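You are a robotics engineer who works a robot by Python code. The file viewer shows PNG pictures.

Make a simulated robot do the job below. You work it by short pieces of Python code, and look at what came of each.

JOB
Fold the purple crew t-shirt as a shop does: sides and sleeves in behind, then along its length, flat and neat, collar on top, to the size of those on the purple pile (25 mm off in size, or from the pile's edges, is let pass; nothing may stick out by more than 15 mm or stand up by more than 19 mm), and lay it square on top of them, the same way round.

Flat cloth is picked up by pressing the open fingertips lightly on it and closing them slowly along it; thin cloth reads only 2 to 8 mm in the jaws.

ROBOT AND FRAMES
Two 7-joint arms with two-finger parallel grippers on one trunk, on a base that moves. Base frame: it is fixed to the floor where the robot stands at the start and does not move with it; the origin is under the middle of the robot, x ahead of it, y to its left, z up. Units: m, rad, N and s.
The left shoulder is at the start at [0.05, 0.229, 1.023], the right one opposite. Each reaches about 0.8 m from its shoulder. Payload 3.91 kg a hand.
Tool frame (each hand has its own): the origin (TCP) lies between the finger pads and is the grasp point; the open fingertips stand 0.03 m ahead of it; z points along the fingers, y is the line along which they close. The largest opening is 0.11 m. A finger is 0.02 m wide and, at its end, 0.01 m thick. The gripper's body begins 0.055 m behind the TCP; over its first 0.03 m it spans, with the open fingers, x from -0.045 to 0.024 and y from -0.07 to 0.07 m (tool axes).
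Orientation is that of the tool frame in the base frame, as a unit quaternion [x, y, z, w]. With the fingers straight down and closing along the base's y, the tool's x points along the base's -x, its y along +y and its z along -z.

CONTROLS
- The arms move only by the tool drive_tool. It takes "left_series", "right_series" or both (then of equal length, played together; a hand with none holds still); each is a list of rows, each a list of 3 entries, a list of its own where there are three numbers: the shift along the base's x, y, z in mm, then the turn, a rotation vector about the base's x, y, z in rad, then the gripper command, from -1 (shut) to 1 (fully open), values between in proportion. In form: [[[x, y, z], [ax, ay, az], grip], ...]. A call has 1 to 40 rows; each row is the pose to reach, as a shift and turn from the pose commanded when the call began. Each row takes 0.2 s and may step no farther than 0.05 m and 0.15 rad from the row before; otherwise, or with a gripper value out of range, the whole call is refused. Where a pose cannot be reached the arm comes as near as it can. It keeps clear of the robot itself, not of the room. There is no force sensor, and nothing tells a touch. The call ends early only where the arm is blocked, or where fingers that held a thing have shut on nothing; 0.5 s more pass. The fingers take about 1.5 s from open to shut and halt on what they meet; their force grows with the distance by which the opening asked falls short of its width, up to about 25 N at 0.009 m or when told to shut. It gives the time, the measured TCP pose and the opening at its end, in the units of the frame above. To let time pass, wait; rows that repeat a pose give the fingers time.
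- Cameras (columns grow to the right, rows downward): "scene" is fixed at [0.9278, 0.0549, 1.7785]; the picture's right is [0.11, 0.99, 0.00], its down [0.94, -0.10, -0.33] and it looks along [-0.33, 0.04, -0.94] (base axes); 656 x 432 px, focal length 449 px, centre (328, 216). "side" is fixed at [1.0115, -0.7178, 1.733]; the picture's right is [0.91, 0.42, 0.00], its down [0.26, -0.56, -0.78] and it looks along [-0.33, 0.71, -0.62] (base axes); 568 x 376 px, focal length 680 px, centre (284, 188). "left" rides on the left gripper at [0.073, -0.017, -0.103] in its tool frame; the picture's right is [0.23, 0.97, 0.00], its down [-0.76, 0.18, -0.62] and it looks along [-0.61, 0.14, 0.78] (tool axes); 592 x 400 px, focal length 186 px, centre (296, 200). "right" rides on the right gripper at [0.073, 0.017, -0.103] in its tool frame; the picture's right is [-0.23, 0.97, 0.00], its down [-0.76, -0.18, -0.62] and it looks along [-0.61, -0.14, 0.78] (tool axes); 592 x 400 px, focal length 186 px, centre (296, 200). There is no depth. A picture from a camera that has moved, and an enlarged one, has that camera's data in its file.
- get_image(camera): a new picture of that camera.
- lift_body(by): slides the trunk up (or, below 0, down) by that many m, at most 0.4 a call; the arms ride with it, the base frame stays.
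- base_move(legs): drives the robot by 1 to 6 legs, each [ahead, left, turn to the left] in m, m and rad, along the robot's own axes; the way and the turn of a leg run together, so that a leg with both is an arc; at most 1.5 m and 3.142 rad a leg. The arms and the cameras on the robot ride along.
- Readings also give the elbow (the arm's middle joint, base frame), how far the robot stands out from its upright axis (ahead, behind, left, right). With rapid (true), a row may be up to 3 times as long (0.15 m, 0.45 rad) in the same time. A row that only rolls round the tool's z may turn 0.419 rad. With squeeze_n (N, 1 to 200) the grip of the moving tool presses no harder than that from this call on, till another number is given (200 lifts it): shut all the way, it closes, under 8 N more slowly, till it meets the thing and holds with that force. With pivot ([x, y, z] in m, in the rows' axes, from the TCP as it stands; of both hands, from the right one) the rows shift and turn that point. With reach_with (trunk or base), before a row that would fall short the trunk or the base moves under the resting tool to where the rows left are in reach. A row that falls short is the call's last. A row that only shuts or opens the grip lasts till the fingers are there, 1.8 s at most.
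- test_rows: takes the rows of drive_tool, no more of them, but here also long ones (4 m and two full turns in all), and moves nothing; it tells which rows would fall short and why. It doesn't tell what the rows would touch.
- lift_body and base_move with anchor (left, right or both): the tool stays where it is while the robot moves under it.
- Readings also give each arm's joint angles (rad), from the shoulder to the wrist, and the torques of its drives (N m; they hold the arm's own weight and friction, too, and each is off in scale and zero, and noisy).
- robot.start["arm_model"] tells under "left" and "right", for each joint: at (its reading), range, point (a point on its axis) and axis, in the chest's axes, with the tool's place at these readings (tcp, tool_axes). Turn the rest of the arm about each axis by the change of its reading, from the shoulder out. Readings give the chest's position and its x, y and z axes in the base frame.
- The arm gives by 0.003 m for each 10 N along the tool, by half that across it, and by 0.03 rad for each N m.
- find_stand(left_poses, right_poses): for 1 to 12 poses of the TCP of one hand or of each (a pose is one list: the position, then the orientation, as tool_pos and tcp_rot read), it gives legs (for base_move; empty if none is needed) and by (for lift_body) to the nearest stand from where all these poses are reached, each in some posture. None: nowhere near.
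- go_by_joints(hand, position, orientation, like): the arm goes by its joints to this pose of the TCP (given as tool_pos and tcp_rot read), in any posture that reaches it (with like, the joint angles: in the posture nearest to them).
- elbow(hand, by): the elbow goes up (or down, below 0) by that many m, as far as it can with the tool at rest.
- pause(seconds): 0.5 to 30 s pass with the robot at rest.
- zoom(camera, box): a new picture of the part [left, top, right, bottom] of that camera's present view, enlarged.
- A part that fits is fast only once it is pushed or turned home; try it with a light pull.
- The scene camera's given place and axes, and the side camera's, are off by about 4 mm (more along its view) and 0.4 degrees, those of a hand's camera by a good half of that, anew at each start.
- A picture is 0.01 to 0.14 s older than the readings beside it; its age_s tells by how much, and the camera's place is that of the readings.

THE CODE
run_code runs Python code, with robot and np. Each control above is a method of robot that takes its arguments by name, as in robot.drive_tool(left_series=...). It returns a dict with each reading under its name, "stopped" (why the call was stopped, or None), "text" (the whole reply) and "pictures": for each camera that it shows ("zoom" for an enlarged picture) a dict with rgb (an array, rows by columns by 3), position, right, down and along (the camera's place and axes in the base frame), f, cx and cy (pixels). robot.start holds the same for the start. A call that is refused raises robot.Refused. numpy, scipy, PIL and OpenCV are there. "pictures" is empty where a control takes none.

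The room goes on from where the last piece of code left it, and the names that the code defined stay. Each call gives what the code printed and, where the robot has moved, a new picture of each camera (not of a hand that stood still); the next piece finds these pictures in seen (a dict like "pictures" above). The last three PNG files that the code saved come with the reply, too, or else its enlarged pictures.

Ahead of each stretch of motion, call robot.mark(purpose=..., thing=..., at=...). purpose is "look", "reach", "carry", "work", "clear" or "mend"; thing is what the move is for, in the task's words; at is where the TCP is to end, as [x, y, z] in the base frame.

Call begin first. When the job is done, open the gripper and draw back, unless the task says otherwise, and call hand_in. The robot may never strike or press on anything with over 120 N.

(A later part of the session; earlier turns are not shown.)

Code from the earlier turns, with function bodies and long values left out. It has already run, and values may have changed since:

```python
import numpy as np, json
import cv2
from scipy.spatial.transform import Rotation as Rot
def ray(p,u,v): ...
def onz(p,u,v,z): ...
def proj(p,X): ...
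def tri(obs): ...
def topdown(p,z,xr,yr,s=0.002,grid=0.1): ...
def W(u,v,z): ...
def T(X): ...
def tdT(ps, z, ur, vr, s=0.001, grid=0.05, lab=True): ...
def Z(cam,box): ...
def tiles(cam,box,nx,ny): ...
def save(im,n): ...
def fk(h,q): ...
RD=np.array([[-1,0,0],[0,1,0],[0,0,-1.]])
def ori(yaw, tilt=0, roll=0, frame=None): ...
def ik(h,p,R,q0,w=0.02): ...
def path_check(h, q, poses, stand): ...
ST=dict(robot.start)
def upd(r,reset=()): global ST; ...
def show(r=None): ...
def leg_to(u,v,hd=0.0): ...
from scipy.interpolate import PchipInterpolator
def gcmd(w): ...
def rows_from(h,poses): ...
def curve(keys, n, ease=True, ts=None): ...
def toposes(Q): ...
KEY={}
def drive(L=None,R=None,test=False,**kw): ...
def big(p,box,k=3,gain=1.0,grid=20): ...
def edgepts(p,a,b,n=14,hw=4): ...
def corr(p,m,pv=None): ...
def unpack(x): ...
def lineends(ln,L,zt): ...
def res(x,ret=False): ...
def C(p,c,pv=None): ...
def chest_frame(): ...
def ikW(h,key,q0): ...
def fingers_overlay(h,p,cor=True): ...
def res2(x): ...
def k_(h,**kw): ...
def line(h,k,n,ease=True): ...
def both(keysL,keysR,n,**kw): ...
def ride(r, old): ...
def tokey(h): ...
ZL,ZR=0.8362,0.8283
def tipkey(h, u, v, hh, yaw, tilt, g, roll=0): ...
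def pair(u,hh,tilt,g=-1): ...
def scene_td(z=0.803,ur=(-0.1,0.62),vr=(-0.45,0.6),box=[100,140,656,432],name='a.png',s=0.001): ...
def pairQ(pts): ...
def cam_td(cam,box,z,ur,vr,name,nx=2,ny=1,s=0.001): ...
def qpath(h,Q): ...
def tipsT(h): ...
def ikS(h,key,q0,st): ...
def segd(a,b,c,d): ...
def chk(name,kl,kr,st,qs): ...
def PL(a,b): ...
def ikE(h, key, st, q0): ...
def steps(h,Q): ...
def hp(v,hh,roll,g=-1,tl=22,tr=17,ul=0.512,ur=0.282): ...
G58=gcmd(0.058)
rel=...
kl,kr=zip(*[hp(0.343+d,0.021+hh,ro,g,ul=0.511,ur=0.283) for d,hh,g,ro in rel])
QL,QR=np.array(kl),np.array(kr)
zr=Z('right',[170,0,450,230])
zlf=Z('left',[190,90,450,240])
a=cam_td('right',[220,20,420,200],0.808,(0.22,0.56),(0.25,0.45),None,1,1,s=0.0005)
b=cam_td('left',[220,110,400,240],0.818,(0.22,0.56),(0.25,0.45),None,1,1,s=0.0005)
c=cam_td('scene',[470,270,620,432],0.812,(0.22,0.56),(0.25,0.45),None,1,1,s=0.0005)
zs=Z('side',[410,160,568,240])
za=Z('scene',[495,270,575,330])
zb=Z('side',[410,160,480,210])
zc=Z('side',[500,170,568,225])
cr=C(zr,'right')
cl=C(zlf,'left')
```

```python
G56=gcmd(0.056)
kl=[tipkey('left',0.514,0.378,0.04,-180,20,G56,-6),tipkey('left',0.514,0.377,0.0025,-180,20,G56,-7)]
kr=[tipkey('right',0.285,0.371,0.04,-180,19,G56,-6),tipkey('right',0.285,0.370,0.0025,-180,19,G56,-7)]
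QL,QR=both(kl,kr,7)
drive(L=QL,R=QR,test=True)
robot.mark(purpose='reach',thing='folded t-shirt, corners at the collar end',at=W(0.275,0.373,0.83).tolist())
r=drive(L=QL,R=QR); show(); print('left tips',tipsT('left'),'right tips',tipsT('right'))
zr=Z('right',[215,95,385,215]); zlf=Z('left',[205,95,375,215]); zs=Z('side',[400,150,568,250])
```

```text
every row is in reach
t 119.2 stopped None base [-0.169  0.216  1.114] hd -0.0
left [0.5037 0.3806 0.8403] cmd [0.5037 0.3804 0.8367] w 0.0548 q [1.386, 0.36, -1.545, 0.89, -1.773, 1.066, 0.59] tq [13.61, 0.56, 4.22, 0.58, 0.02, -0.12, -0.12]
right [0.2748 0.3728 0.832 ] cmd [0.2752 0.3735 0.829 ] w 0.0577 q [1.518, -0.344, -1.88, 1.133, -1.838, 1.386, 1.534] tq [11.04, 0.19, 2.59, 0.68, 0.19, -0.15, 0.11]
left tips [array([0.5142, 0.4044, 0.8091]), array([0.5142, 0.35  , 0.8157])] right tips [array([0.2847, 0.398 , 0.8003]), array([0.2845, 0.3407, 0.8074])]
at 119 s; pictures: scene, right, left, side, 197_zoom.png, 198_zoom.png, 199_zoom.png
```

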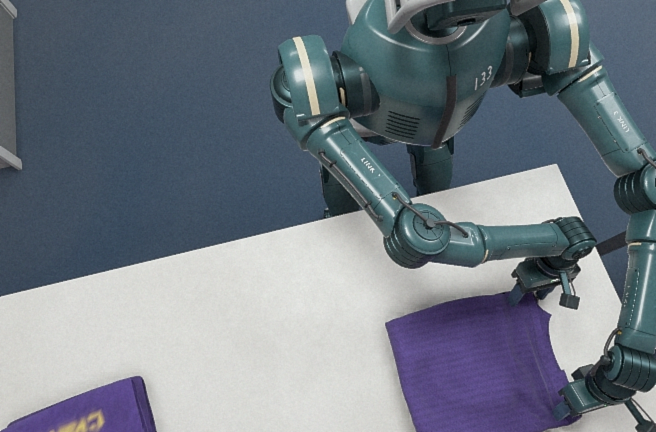

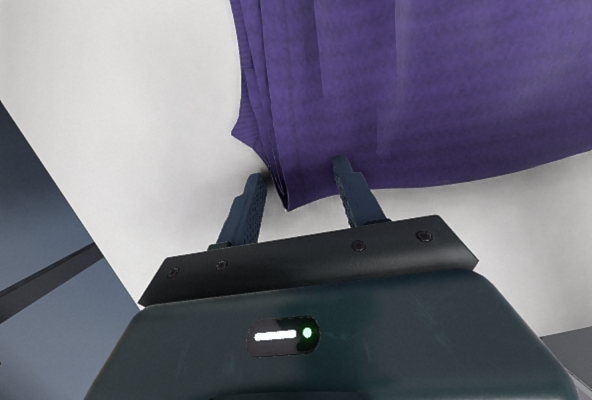

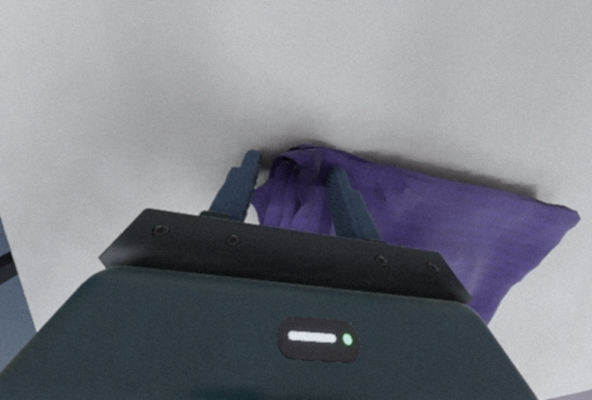

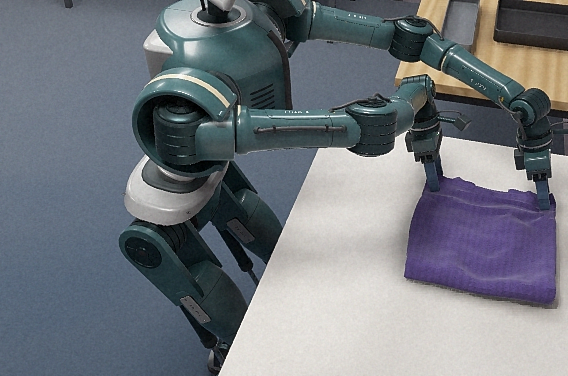

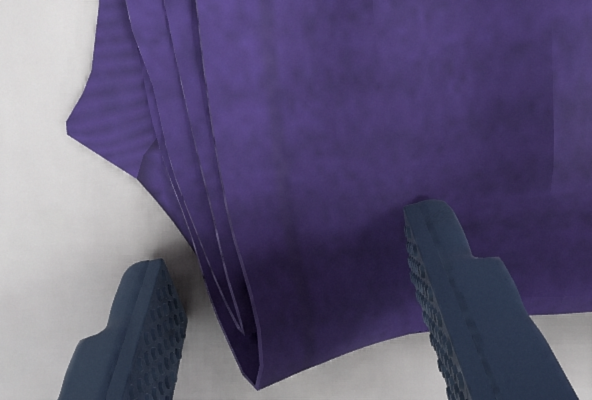

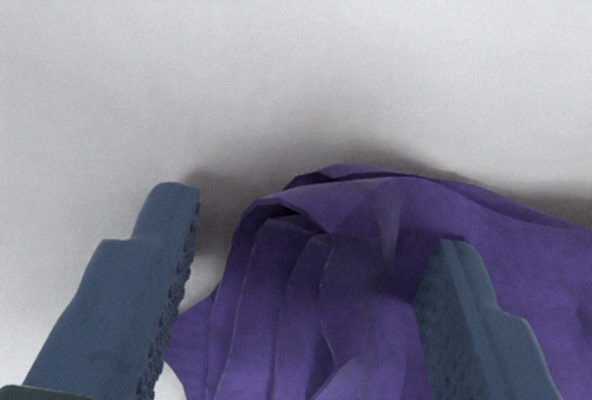

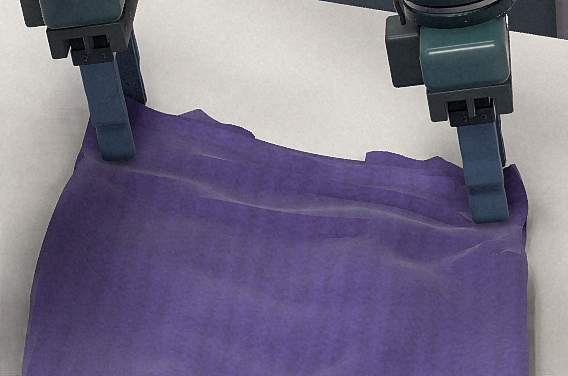

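```python
cl=C(zlf,'left'); cr=C(zr,'right')
for uv in ((167,345),(215,295),(290,185),(335,167),(258,200)): print('L',T(onz(cl,*uv,0.812)).round(4),T(onz(cl,*uv,0.825)).round(4))
for uv in ((67,128),(137,176),(197,252),(257,389)): print('R',T(onz(cr,*uv,0.80)).round(4))
z=Z('left',[245,135,335,200]); save(cv2.resize(np.clip(z['rgb']*1.6,0,255).astype(np.uint8),None,fx=1.6,fy=1.6),'a.png')
```

```text
L [0.4888 0.4086 0.812 ] [0.4931 0.4089 0.825 ]
L [0.5024 0.3995 0.812 ] [0.5055 0.4007 0.825 ]
L [0.5301 0.3871 0.812 ] [0.5306 0.3894 0.825 ]
L [0.5359 0.3778 0.812 ] [0.5359 0.3809 0.825 ]
L [0.5255 0.3936 0.812 ] [0.5265 0.3952 0.825 ]
R [0.3274 0.414  0.8   ]
R [0.3133 0.4014 0.8   ]
R [0.2923 0.3924 0.8   ]
R [0.2525 0.3867 0.8   ]
at 120 s; pictures: a.png
```

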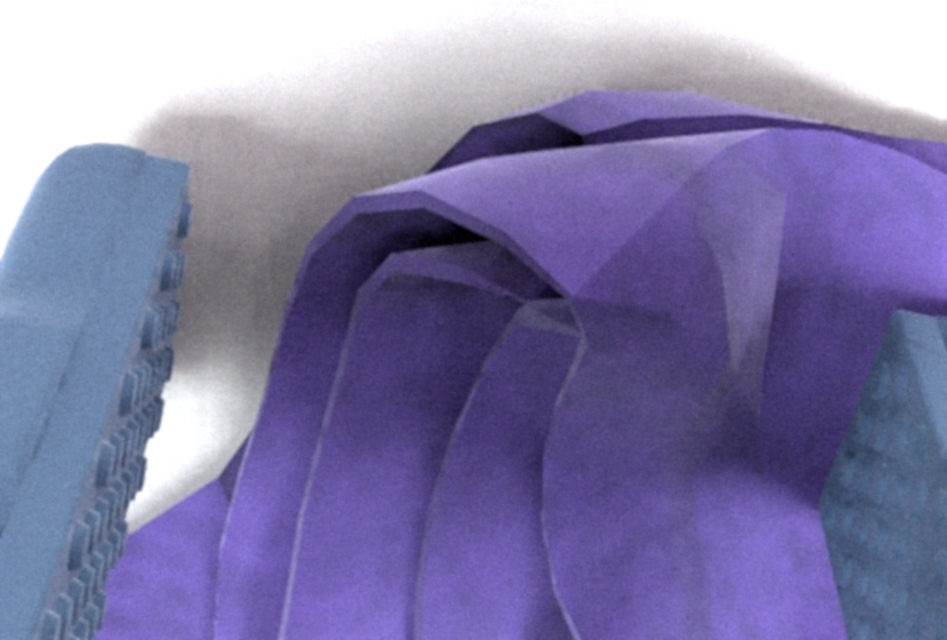

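```python
def pinchQ(h,u,vin,zin,tilt):
    out=[]
    for w,ro in ((0.052,-7.7),(0.048,-8.4),(0.044,-9),(0.04,-9.8),(0.036,-10.7),(0.032,-11.6),(0.028,-12.4),(0.024,-13),(0.02,-13),(0.016,-13),(0.012,-13),(0.006,-13),(0.0,-13)):
        we=max(w,0.013); v=vin+we/2*np.cos(np.radians(ro)); z=zin+we/2*np.sin(np.radians(ro))
        out.append(tipkey(h,u,v,z-((ZL if h=='left' else ZR)-0.03),-180,tilt,gcmd(w),ro))
    return np.array(out)
QL=pinchQ('left',0.514,0.3495,0.8157-0.0033,20); QR=pinchQ('right',0.285,0.3415,0.8074-0.003,19)
drive(L=QL,R=QR,test=True)
robot.mark(purpose='work',thing='folded t-shirt, pinch all layers at the collar end',at=W(0.275,0.354,0.832).tolist())
r=drive(L=QL,R=QR); show(); print('left tips',tipsT('left'),'right tips',tipsT('right'))
zr=Z('right',[215,95,385,215]); zlf=Z('left',[225,105,365,205]); zs=Z('side',[400,150,568,250])
```

```text
every row is in reach
t 127.6 stopped None base [-0.169  0.216  1.114] hd -0.0
left [0.5039 0.3624 0.8417] cmd [0.5037 0.3622 0.8384] w 0.0078 q [1.363, 0.358, -1.494, 0.887, -1.717, 1.03, 0.571] tq [13.98, -0.04, 3.93, 0.72, 0.06, -0.07, -0.09]
right [0.2751 0.3549 0.8333] cmd [0.2752 0.3542 0.8306] w 0.0078 q [1.534, -0.346, -1.908, 1.14, -1.824, 1.457, 1.511] tq [11.17, 0.71, 2.7, -0.02, 0.39, 0.19, 0.09]
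left tips [array([0.5144, 0.3599, 0.8134]), array([0.5144, 0.3523, 0.8152])] right tips [array([0.2851, 0.3525, 0.8048]), array([0.2851, 0.3449, 0.8066])]
at 128 s; pictures: scene, right, left, side, 204_zoom.png, 205_zoom.png, 206_zoom.png
```

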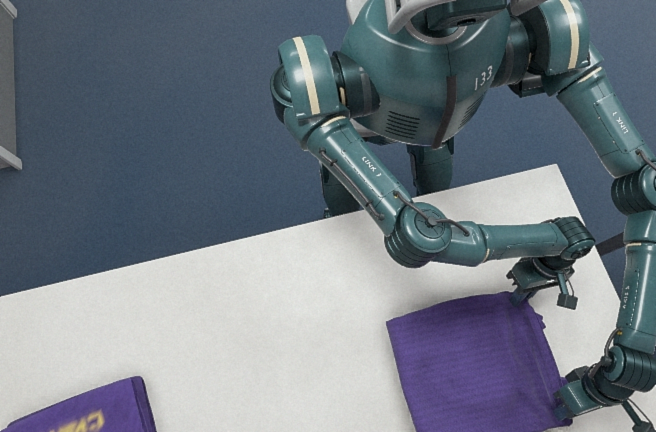

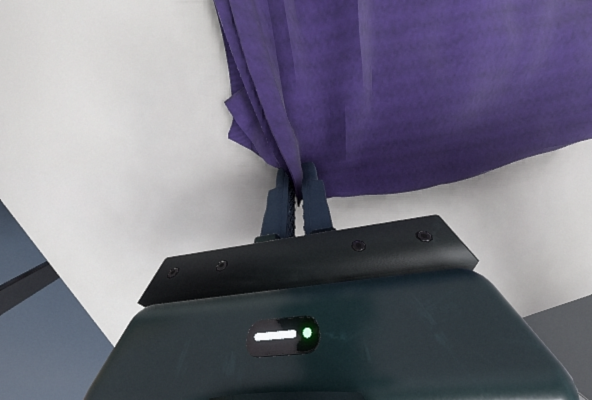

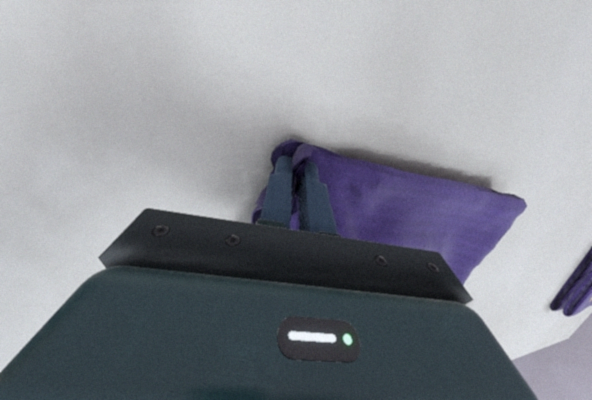

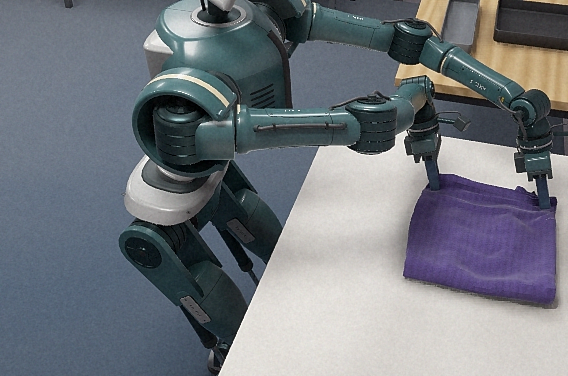

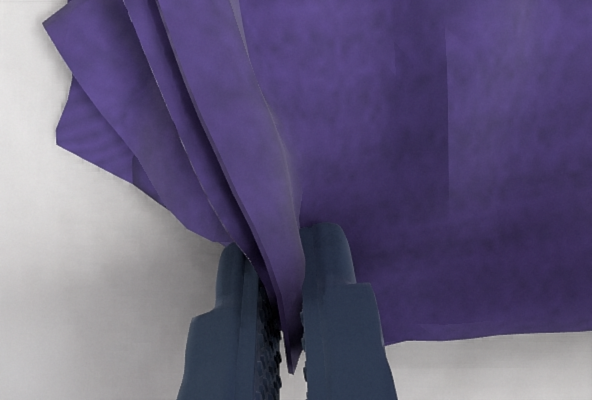

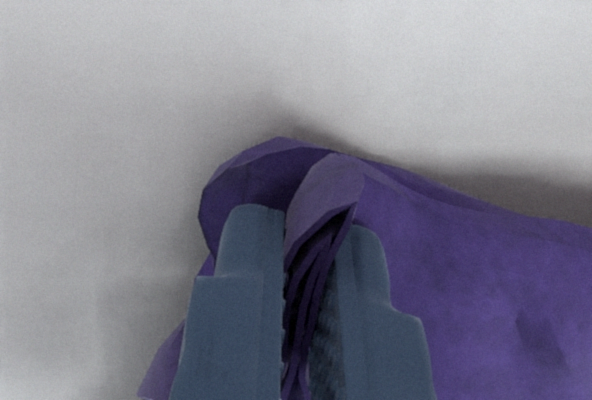

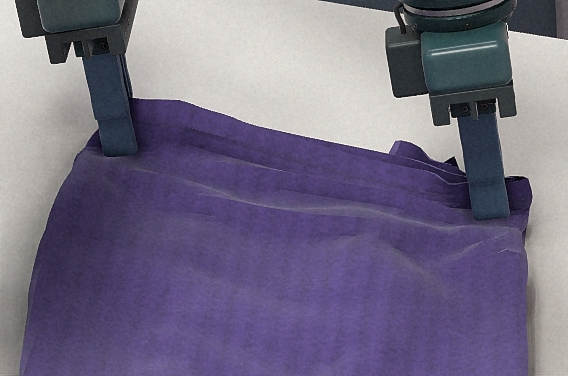

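```python
robot.mark(purpose='carry',thing='folded t-shirt',at=W(0.275,0.34,0.88).tolist())
kl=[tipkey('left',0.514,0.346,0.055,-180,20,-1,-9)]; kr=[tipkey('right',0.285,0.339,0.055,-180,19,-1,-9)]
QL,QR=both(kl,kr,5)
r=drive(L=QL,R=QR); show()
zr=Z('right',[195,60,385,215]); zlf=Z('left',[225,105,365,205]); zs=Z('side',[400,130,568,250])
```

```text
t 129.3 stopped None base [-0.169  0.216  1.114] hd -0.0
left [0.5034 0.3502 0.8894] cmd [0.5037 0.3504 0.889 ] w 0.0046 q [1.461, 0.332, -1.515, 0.923, -1.744, 1.15, 0.637] tq [17.15, 0.47, 5.23, 0.32, -0.08, -0.42, -0.12]
right [0.2755 0.3434 0.8809] cmd [0.2752 0.3434 0.8813] w 0.0075 q [1.628, -0.241, -1.817, 1.29, -1.782, 1.48, 1.534] tq [13.78, 0.51, 3.87, -1.16, -0.44, 0.15, 0.06]
at 129 s; pictures: scene, right, left, side, 209_zoom.png, 210_zoom.png, 211_zoom.png
```

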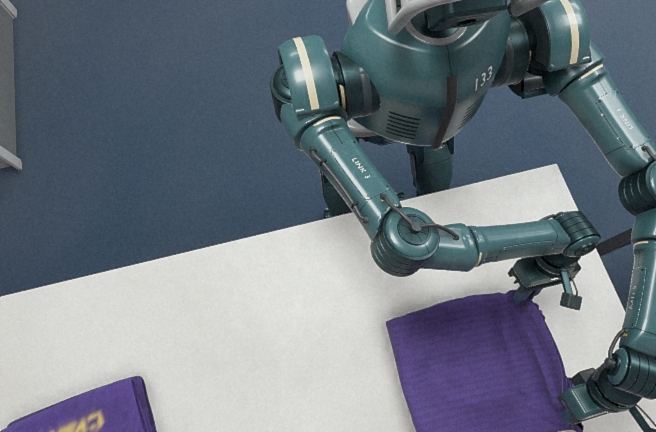

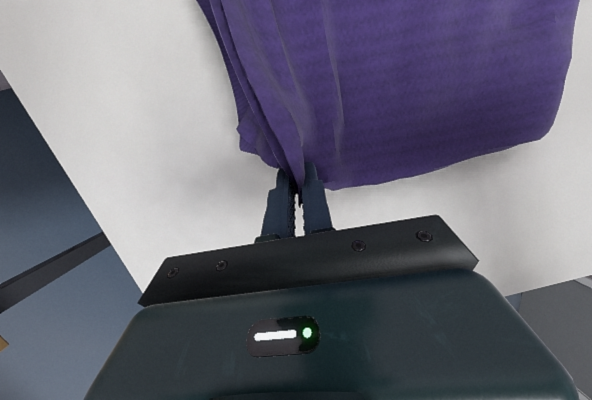

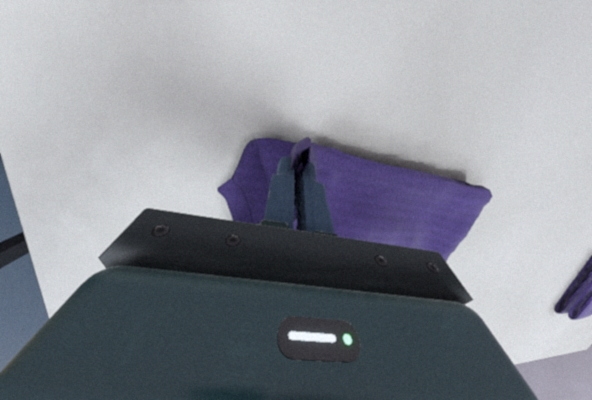

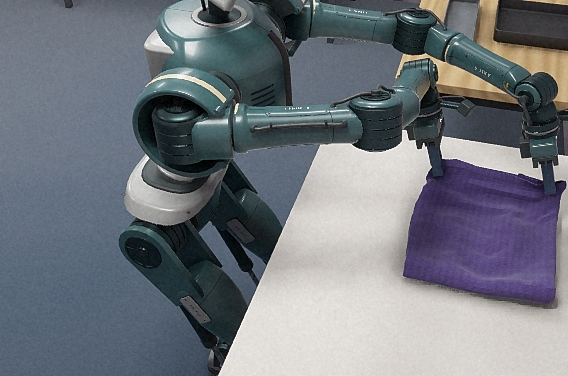

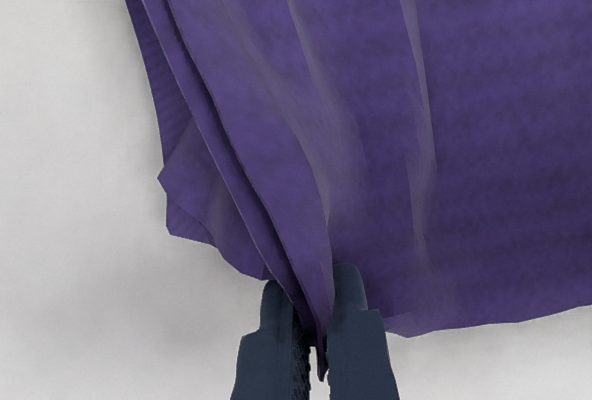

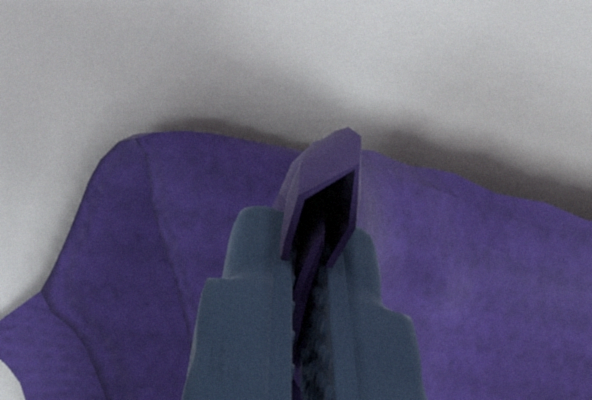

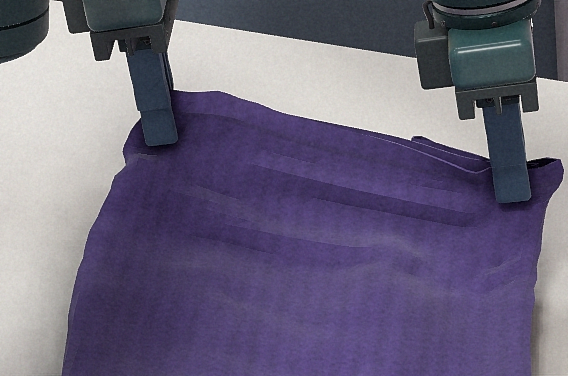

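```python
cl=C(zlf,'left')
for uv in ((45,292),(90,180),(135,137),(180,133)): print('L',T(onz(cl,*uv,0.810)).round(4))
robot.mark(purpose='mend',thing='folded t-shirt, far shoulder missed by the left hand',at=W(0.51,0.38,0.85).tolist())
G60=gcmd(0.06)
QL=np.array([tipkey('left',0.514,0.350,0.043,-180,20,-1,-9),tipkey('left',0.514,0.354,0.03,-180,20,-1,-8),tipkey('left',0.514,0.357,0.021,-180,20,-1,-7),
 tipkey('left',0.514,0.360,0.021,-180,19,gcmd(0.016),-6),tipkey('left',0.515,0.365,0.022,-180,19,gcmd(0.03),-6),tipkey('left',0.517,0.370,0.024,-180,18,gcmd(0.045),-7),tipkey('left',0.518,0.373,0.026,-180,17,G60,-9),tipkey('left',0.519,0.374,0.026,-180,17,G60,-10.5)])
QR=curve([KEY['right'],tipkey('right',0.285,0.348,0.014,-180,19,-1,-10)],4); QR=np.vstack([QR,np.repeat(QR[-1:],4,0)])
drive(L=QL,R=QR,test=True)
r=drive(L=QL,R=QR); show(); print('left tips',tipsT('left'))
zlf=Z('left',[215,105,365,205]); zr=Z('right',[195,60,385,215])
```

```text
L [0.4898 0.3957 0.81  ]
L [0.5188 0.3882 0.81  ]
L [0.5308 0.3792 0.81  ]
L [0.5338 0.3688 0.81  ]
every row is in reach
t 131.5 stopped None base [-0.169  0.216  1.114] hd -0.0
left [0.5101 0.3787 0.8606] cmd [0.5102 0.3792 0.8604] w 0.0597 q [1.41, 0.319, -1.484, 0.777, -1.677, 1.141, 0.478] tq [16.79, 0.72, 4.73, 0.52, -0.05, -0.44, -0.05]
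right [0.2746 0.3526 0.8409] cmd [0.2752 0.3529 0.8402] w 0.0075 q [1.552, -0.297, -1.881, 1.21, -1.827, 1.433, 1.541] tq [14.16, 0.81, 3.48, -0.41, -0.36, 0.17, 0.1]
left tips [array([0.5188, 0.403 , 0.827 ]), array([0.5189, 0.3442, 0.8377])]
at 132 s; pictures: scene, right, left, side, 215_zoom.png, 216_zoom.png
```

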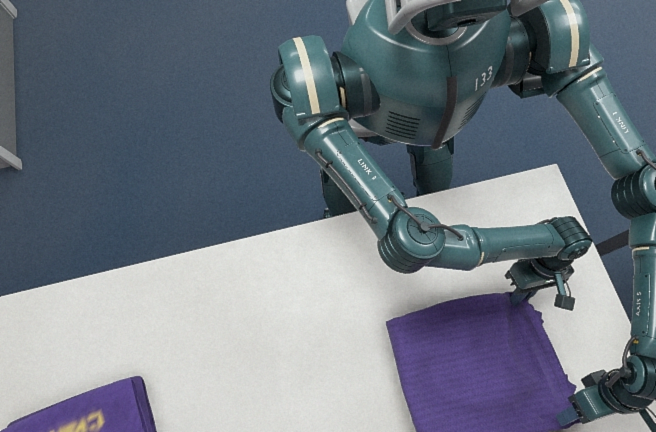

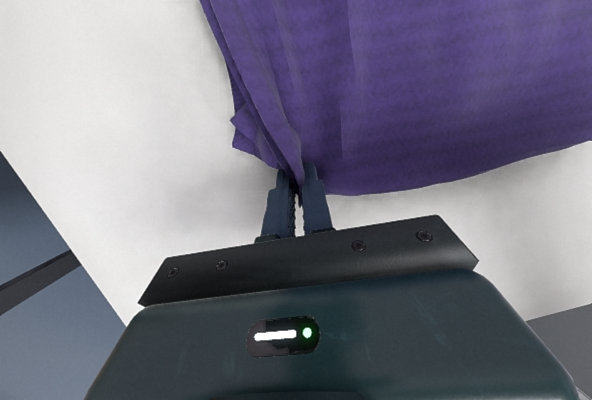

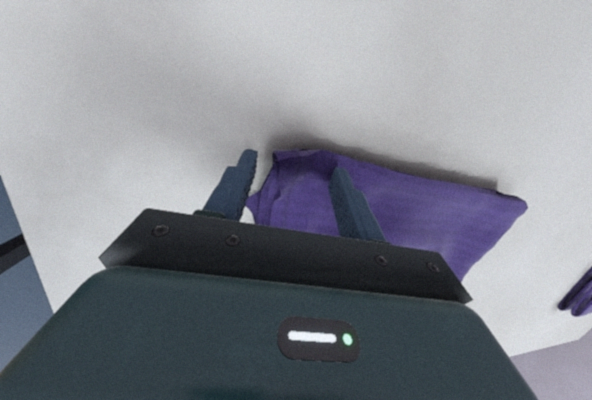

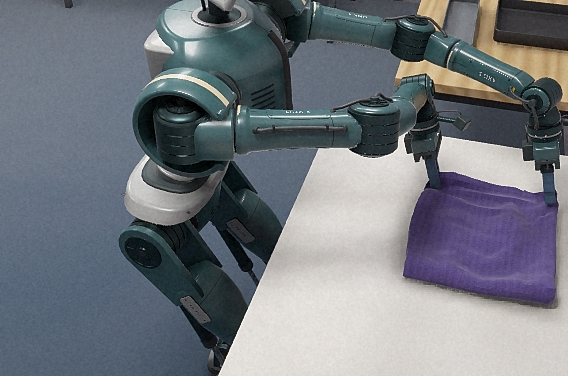

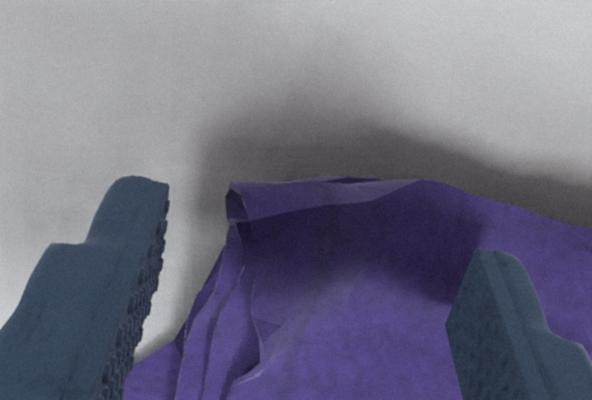

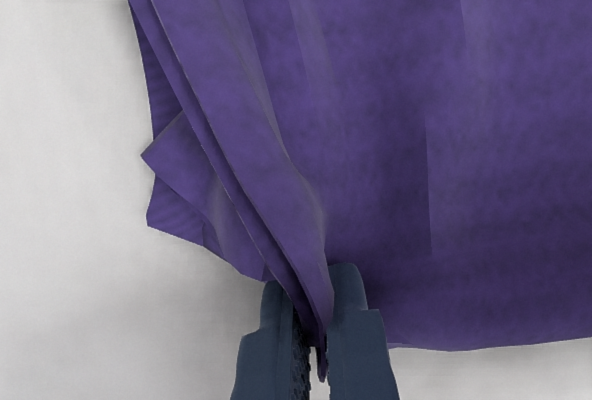

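```python
def outerkey(h,u,vin,zout,w,ro,tilt,g=None):
    v=vin+w/2*np.cos(np.radians(ro)); z=zout-w/2*np.sin(np.radians(ro))
    return tipkey(h,u,v,z-((ZL if h=='left' else ZR)-0.03),-180,tilt,gcmd(w) if g is None else g,ro)
r=drive(L=line('left',outerkey('left',0.518,0.339,0.8025,0.06,-10.5,17),4)); show(); print('left tips',tipsT('left'))
zlf=Z('left',[215,105,365,205]); zs=Z('side',[510,170,568,225])
```

```text
t 132.6 stopped None base [-0.169  0.216  1.114] hd -0.0
left [0.5092 0.3741 0.8416] cmd [0.5092 0.3737 0.8362] w 0.0597 q [1.379, 0.298, -1.494, 0.752, -1.693, 1.105, 0.48] tq [11.57, -1.44, 2.51, 0.49, 0.42, -0.37, 0.1]
right [0.2739 0.3524 0.8412] cmd [0.2752 0.3529 0.8402] w 0.0075 q [1.552, -0.297, -1.881, 1.21, -1.829, 1.433, 1.541] tq [13.61, -0.11, 3.57, -0.59, -0.41, 0.12, 0.09]
left tips [array([0.518 , 0.3986, 0.8082]), array([0.5184, 0.3398, 0.8186])]
at 133 s; pictures: scene, left, side, 219_zoom.png, 220_zoom.png
```

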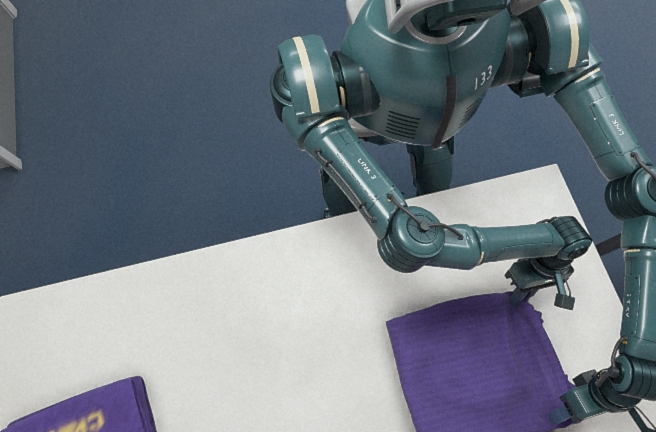

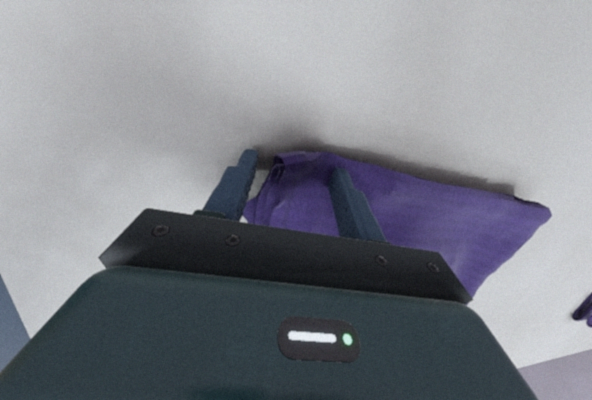

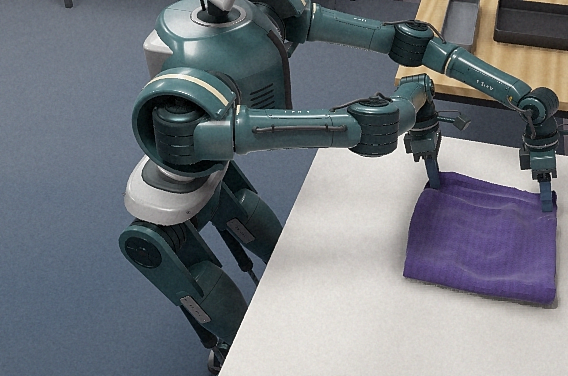

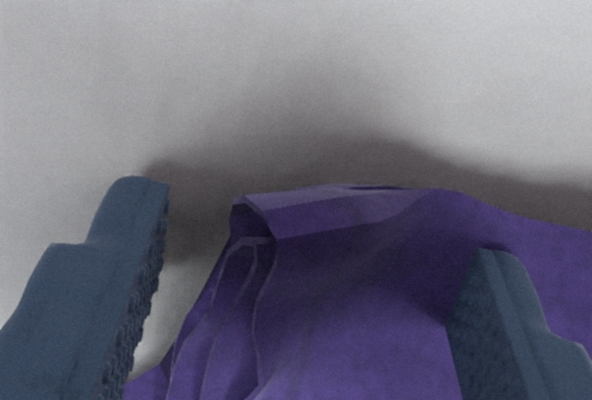

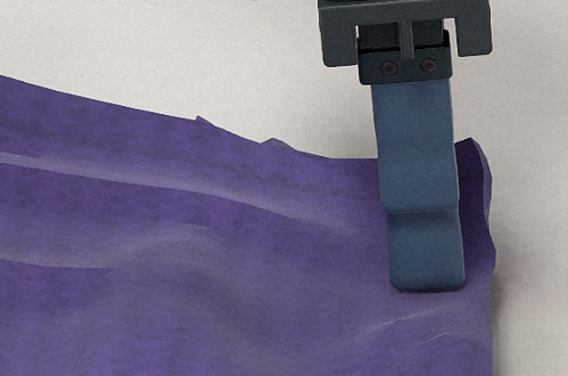

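```python
seq=[(0.056,-10.5),(0.052,-10.5),(0.048,-10.7),(0.044,-11.3),(0.040,-12.5),(0.036,-14),(0.032,-15.7),(0.028,-17.7),(0.024,-19.7),(0.020,-21),(0.016,-21.5),(0.012,-21.5),(0.006,-21.5),(0.0,-21.5)]
QL=np.array([outerkey('left',0.518,0.3395+(0.0005*i if i>10 else 0),0.8048+0.004*(abs(ro)-10.5)/57+(0.002 if w<0.018 else 0),max(w,0.013),ro,17,gcmd(w)) for i,(w,ro) in enumerate(seq)])
drive(L=QL,test=True)
robot.mark(purpose='mend',thing='folded t-shirt, pinch far shoulder and hem together',at=W(0.509,0.357,0.842).tolist())
r=drive(L=QL); show(); print('left tips',tipsT('left'))
zlf=Z('left',[225,105,365,205]); zs=Z('side',[500,165,568,225])
```

```text
every row is in reach
t 136.2 stopped None base [-0.169  0.216  1.114] hd -0.0
left [0.5092 0.3596 0.8413] cmd [0.5092 0.3626 0.8366] w 0.0093 q [1.323, 0.326, -1.379, 0.74, -1.557, 1.051, 0.377] tq [12.38, 2.06, 2.52, -0.4, -0.45, 0.38, -0.14]
right [0.2746 0.3524 0.8405] cmd [0.2752 0.3529 0.8402] w 0.0075 q [1.55, -0.298, -1.881, 1.208, -1.829, 1.431, 1.539] tq [13.74, 0.34, 3.68, -0.27, -0.31, 0.16, 0.11]
left tips [array([0.5181, 0.3531, 0.813 ]), array([0.5181, 0.3445, 0.8165])]
at 136 s; pictures: scene, left, side, 224_zoom.png, 225_zoom.png
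```

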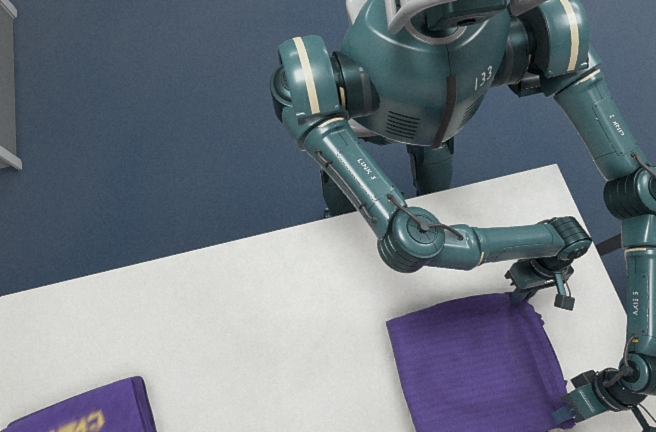

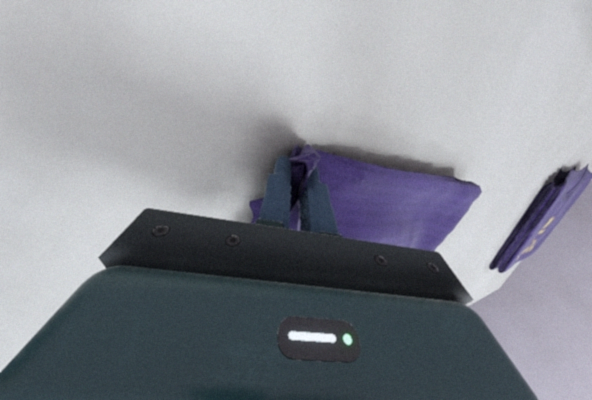

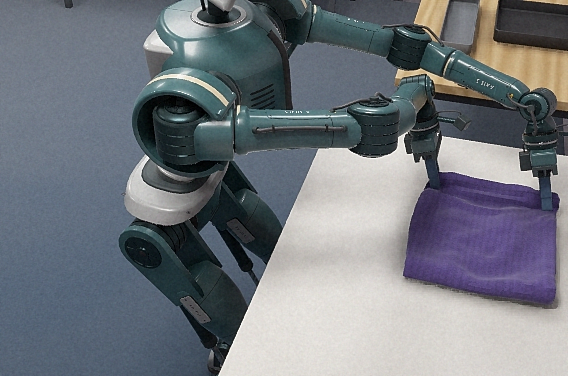

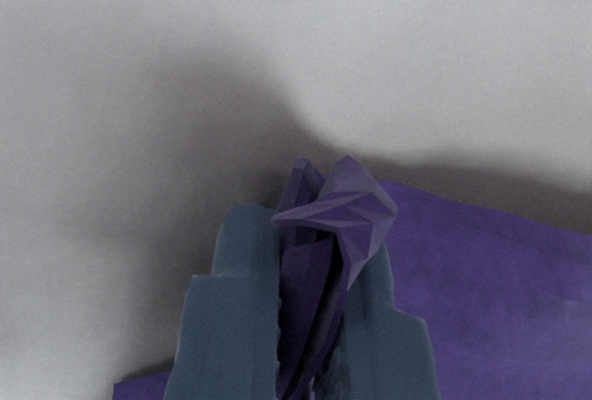

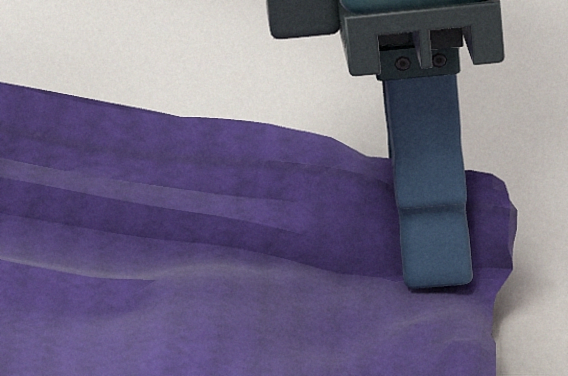

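```python
robot.mark(purpose='carry',thing='folded t-shirt',at=W(0.24,0.25,1.19).tolist())
kl=[tipkey('left',0.518,0.344,0.04,-180,17,-1,-18),tipkey('left',0.517,0.32,0.12,-180,17,-1,-11)]; kr=[tipkey('right',0.285,0.344,0.04,-180,19,-1,-10),tipkey('right',0.284,0.32,0.12,-180,19,-1,-8)]
QL,QR=both(kl,kr,7)
r=drive(L=QL,R=QR); show()
zr=Z('right',[195,30,420,215]); zlf=Z('left',[215,105,385,215]); zs=Z('side',[390,110,568,320])
```

```text
t 138.2 stopped None base [-0.169  0.216  1.114] hd -0.0
left [0.5078 0.3245 0.954 ] cmd [0.5082 0.3255 0.9544] w 0.0081 q [1.562, 0.236, -1.461, 0.791, -1.653, 1.29, 0.578] tq [18.27, 0.74, 4.65, 0.48, -0.2, -0.51, -0.01]
right [0.2744 0.3236 0.9462] cmd [0.2742 0.3239 0.9464] w 0.0075 q [1.754, -0.147, -1.731, 1.414, -1.702, 1.545, 1.534] tq [14.64, 2.19, 4.5, -1.05, -0.29, 0.23, 0.07]
at 138 s; pictures: scene, right, left, side, 228_zoom.png, 229_zoom.png, 230_zoom.png
```

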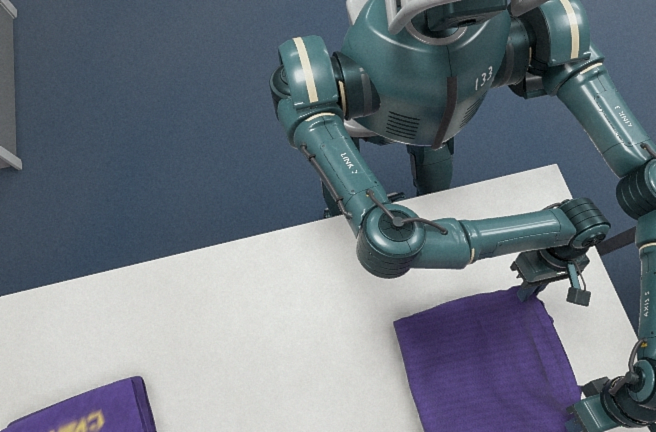

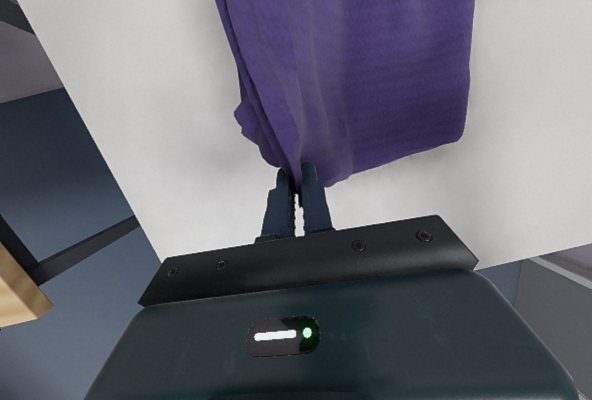

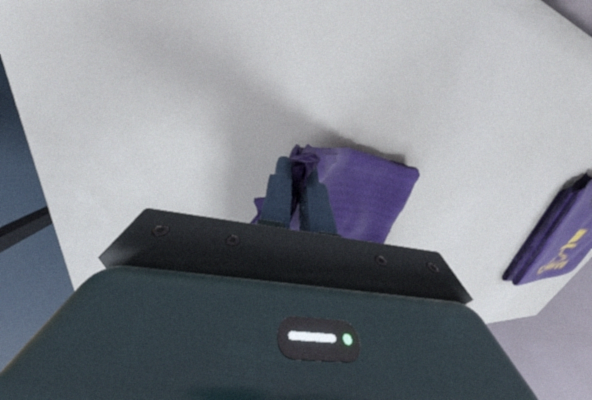

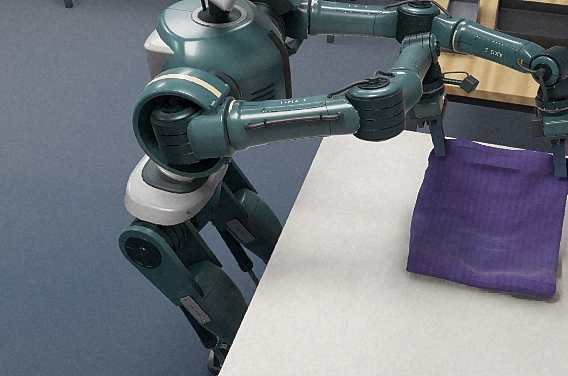

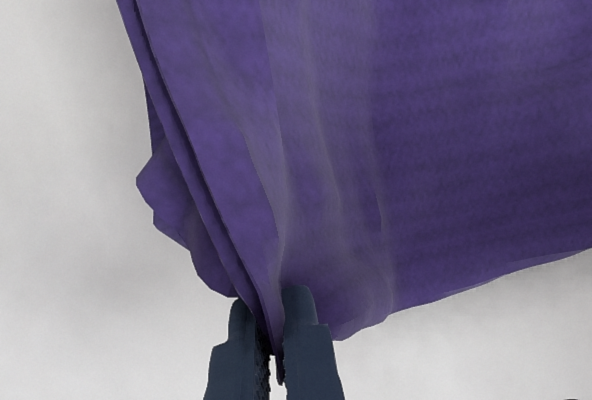

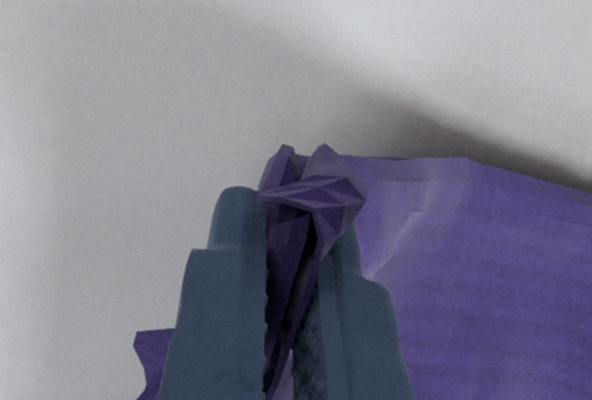

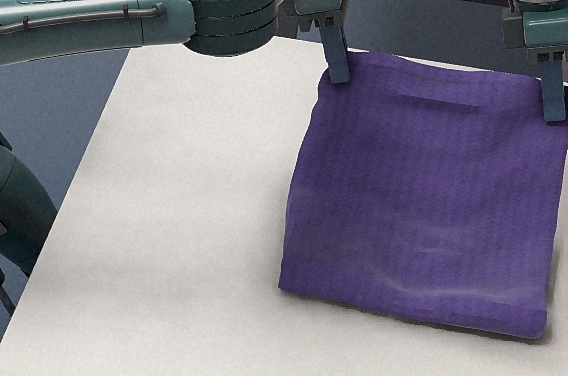

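```python
HALF=0.1165; TIL={'left':17,'right':19}
def pk(h,uc,vc,hh,psi,rho,g=-1,half=None):
    s=(1 if h=='left' else -1)*(half or HALF); ps=np.radians(psi)
    R=Rot.from_euler('z',ps).as_matrix()@ori(-180,TIL[h],rho,frame=0)
    ro,nt,yaw=Rot.from_matrix(R@RD.T).as_euler('XYZ',degrees=True); y0=-180+psi; yaw=y0+(yaw-y0+180)%360-180
    return tipkey(h,uc+s*np.cos(ps),vc+s*np.sin(ps),hh,yaw,-nt,g,ro)
def pairpath(keys,n,ts=None,ease=True):
    K=np.array(keys,float)
    if ts is None: ts=np.r_[0,np.cumsum(np.maximum(np.linalg.norm(np.diff(K[:,:3],axis=0),axis=1),np.radians(np.abs(np.diff(K[:,3])))*0.25)+1e-3)]
    s=np.arange(1,n+1)/n
    if ease: s=0.6*s+0.4*(3*s**2-2*s**3)
    Q=PchipInterpolator(np.array(ts)/ts[-1],K)(s)
    return np.array([pk('left',*q) for q in Q]),np.array([pk('right',*q) for q in Q]),Q
keys=[(0.4005,0.32,0.12,0,-9.5),(0.39,0.275,0.22,1,-6),(0.365,0.245,0.31,6,-5),(0.33,0.23,0.365,28,-10),(0.285,0.22,0.378,63,-17),(0.245,0.21,0.378,99,-22)]
QL,QR,Q=pairpath(keys,28); print(steps('left',QL),steps('right',QR))
drive(L=QL,R=QR,test=True)
qs=[np.array(ST['left_joint angles']),np.array(ST['right_joint angles'])]
for i in range(1,28,2): chk(str(i),QL[i],QR[i],(-0.169,0.216,0,1.114),qs)
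for a,hh,rho in ((0.25,0.25,-20),(0.35,0.14,-20),(0.44,0.04,-22),(0.48,0.045,-33)):
    u,v=PL(a,-0.618); chk('a%.2f'%a,pk('left',u,v,hh,99,rho),pk('right',u,v,hh,99,rho),(-0.169,-0.58,0,1.114),qs)
```

```text
(np.float64(0.024620198179699463), 0.12853933171658544) (np.float64(0.026246467069329843), 0.12853933171658577)
every row is in reach
1          L 0.000 [ 1.62  0.18 -1.47  0.75 -1.66  1.35  0.59]  R 0.000 [ 1.8  -0.1  -1.69  1.46 -1.66  1.58  1.52]  arms 0.116 elbz 1.13 1.18
3          L 0.000 [ 1.68  0.12 -1.47  0.7  -1.66  1.41  0.61]  R 0.000 [ 1.85 -0.03 -1.64  1.53 -1.62  1.61  1.51]  arms 0.119 elbz 1.15 1.20
5          L 0.000 [ 1.75  0.06 -1.46  0.64 -1.65  1.48  0.61]  R 0.000 [ 1.91  0.04 -1.58  1.58 -1.57  1.66  1.49]  arms 0.120 elbz 1.17 1.22
7          L 0.000 [ 1.83 -0.01 -1.45  0.55 -1.63  1.55  0.62]  R 0.000 [ 1.97  0.11 -1.51  1.62 -1.51  1.71  1.45]  arms 0.122 elbz 1.19 1.24
9          L 0.000 [ 1.91 -0.05 -1.44  0.5  -1.62  1.63  0.67]  R 0.000 [ 2.03  0.18 -1.43  1.66 -1.44  1.77  1.38]  arms 0.131 elbz 1.22 1.25
11         L 0.000 [ 1.97  0.01 -1.43  0.63 -1.61  1.7   0.9 ]  R 0.000 [ 2.08  0.27 -1.36  1.72 -1.38  1.82  1.21]  arms 0.170 elbz 1.24 1.27
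13         L 0.000 [ 2.01  0.15 -1.41  0.89 -1.6   1.76  1.27]  R 0.000 [ 2.09  0.38 -1.28  1.8  -1.36  1.86  0.94]  arms 0.214 elbz 1.25 1.26
15         L 0.000 [ 2.03  0.26 -1.4   1.12 -1.59  1.8   1.6 ]  R 0.000 [ 2.07  0.48 -1.23  1.86 -1.35  1.86  0.71]  arms 0.226 elbz 1.25 1.26
17         L 0.000 [ 2.06  0.34 -1.4   1.3  -1.58  1.86  1.9 ]  R 0.000 [ 2.04  0.56 -1.18  1.9  -1.36  1.84  0.46]  arms 0.226 elbz 1.26 1.24
19         L 0.000 [ 2.09  0.38 -1.4   1.45 -1.55  1.92  2.19]  R 0.000 [ 1.99  0.63 -1.14  1.92 -1.36  1.82  0.21]  arms 0.226 elbz 1.26 1.23
21         L 0.000 [ 2.12  0.4  -1.41  1.56 -1.5   1.98  2.46]  R 0.000 [ 1.94  0.69 -1.1   1.91 -1.36  1.78 -0.03]  arms 0.226 elbz 1.27 1.21
23         L 0.000 [ 2.22  0.41 -1.5   1.64 -1.4   1.98  2.7 ]  R 0.000 [ 1.9   0.73 -1.06  1.89 -1.35  1.76 -0.25]  arms 0.226 elbz 1.29 1.20
25         L 0.000 [ 2.3   0.39 -1.56  1.68 -1.29  1.98  2.9 ]  R 0.000 [ 1.86  0.74 -1.04  1.85 -1.33  1.74 -0.44]  arms 0.226 elbz 1.31 1.19
27         L 0.000 [ 2.56  0.34 -1.84  1.71 -1.08  1.81  2.97]  R 0.000 [ 1.83  0.74 -1.02  1.81 -1.31  1.73 -0.59]  arms 0.226 elbz 1.36 1.19
a0.25      L 0.000 [ 2.28  0.31 -2.03  1.64 -1.32  1.56  2.92]  R 0.000 [ 1.59  0.67 -1.18  1.65 -1.54  1.49 -0.8 ]  arms 0.226 elbz 1.30 1.13
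a0.35      L 0.000 [ 1.99  0.21 -2.15  1.3  -1.48  1.37  2.78]  R 0.000 [ 1.44  0.47 -1.28  1.21 -1.65  1.29 -1.08]  arms 0.226 elbz 1.23 1.08
a0.44      L 0.000 [ 1.64  0.01 -2.2   0.68 -1.53  1.21  2.51]  R 0.001 [ 1.41 -0.05 -1.21  0.13 -1.59  1.1  -1.72]  arms 0.226 elbz 1.12 1.07
a0.48      L 0.000 [ 1.61 -0.03 -2.26  0.61 -1.63  1.07  2.61]  R 0.005 [ 1.39 -0.06 -1.18  0.13 -1.58  0.88 -1.82]  arms 0.226 elbz 1.11 1.06
at 139 s; pictures: scene, side
```

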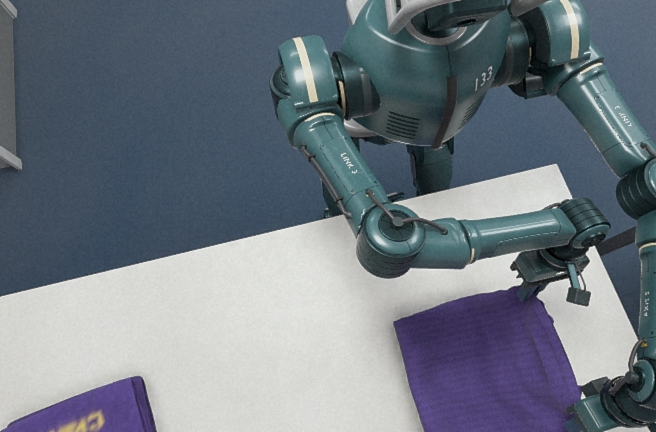

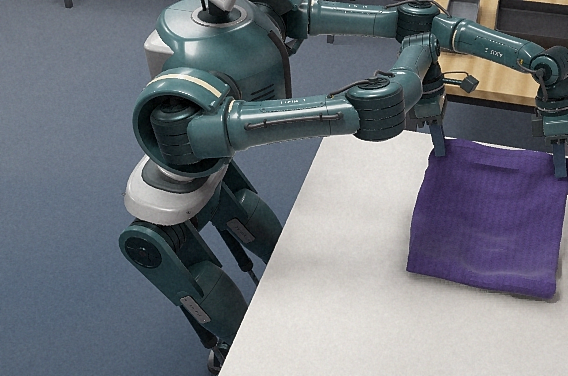

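```python
keys=[(0.4005,0.32,0.12,0,-9.5),(0.39,0.278,0.22,1,-6),(0.368,0.252,0.31,6,-5),(0.335,0.245,0.358,28,-10),(0.29,0.25,0.368,63,-18),(0.255,0.255,0.368,99,-24)]
QL,QR,Q=pairpath(keys,30); print(steps('left',QL),steps('right',QR))
r0=drive(L=QL,R=QR,test=True)
robot.mark(purpose='carry',thing='folded t-shirt',at=W(0.26,0.14,1.19).tolist())
r=drive(L=QL,R=QR); show(); PK=Q[-1].copy()
zs=Z('side',[290,0,568,250]); zc=Z('scene',[330,170,656,432])
```

```text
(np.float64(0.023603305806229866), 0.12000007932600379) (np.float64(0.024847503757911258), 0.12000007932600323)
every row is in reach
t 145.1 stopped None base [-0.169  0.216  1.114] hd -0.0
left [0.2266 0.3593 1.2   ] cmd [0.2266 0.3596 1.2004] w 0.0078 q [2.594, 0.45, -1.923, 1.806, -1.134, 1.758, 2.927] tq [8.83, 0.06, 4.31, -4.48, -0.58, 0.24, 0.02]
right [0.2635 0.1289 1.1921] cmd [0.2634 0.1285 1.1922] w 0.0067 q [1.93, 0.677, -1.201, 1.812, -1.326, 1.569, -0.545] tq [13.57, -0.39, 4.16, -1.87, -0.3, -0.35, 0.09]
at 145 s; pictures: scene, right, left, side, 236_zoom.png, 237_zoom.png
```

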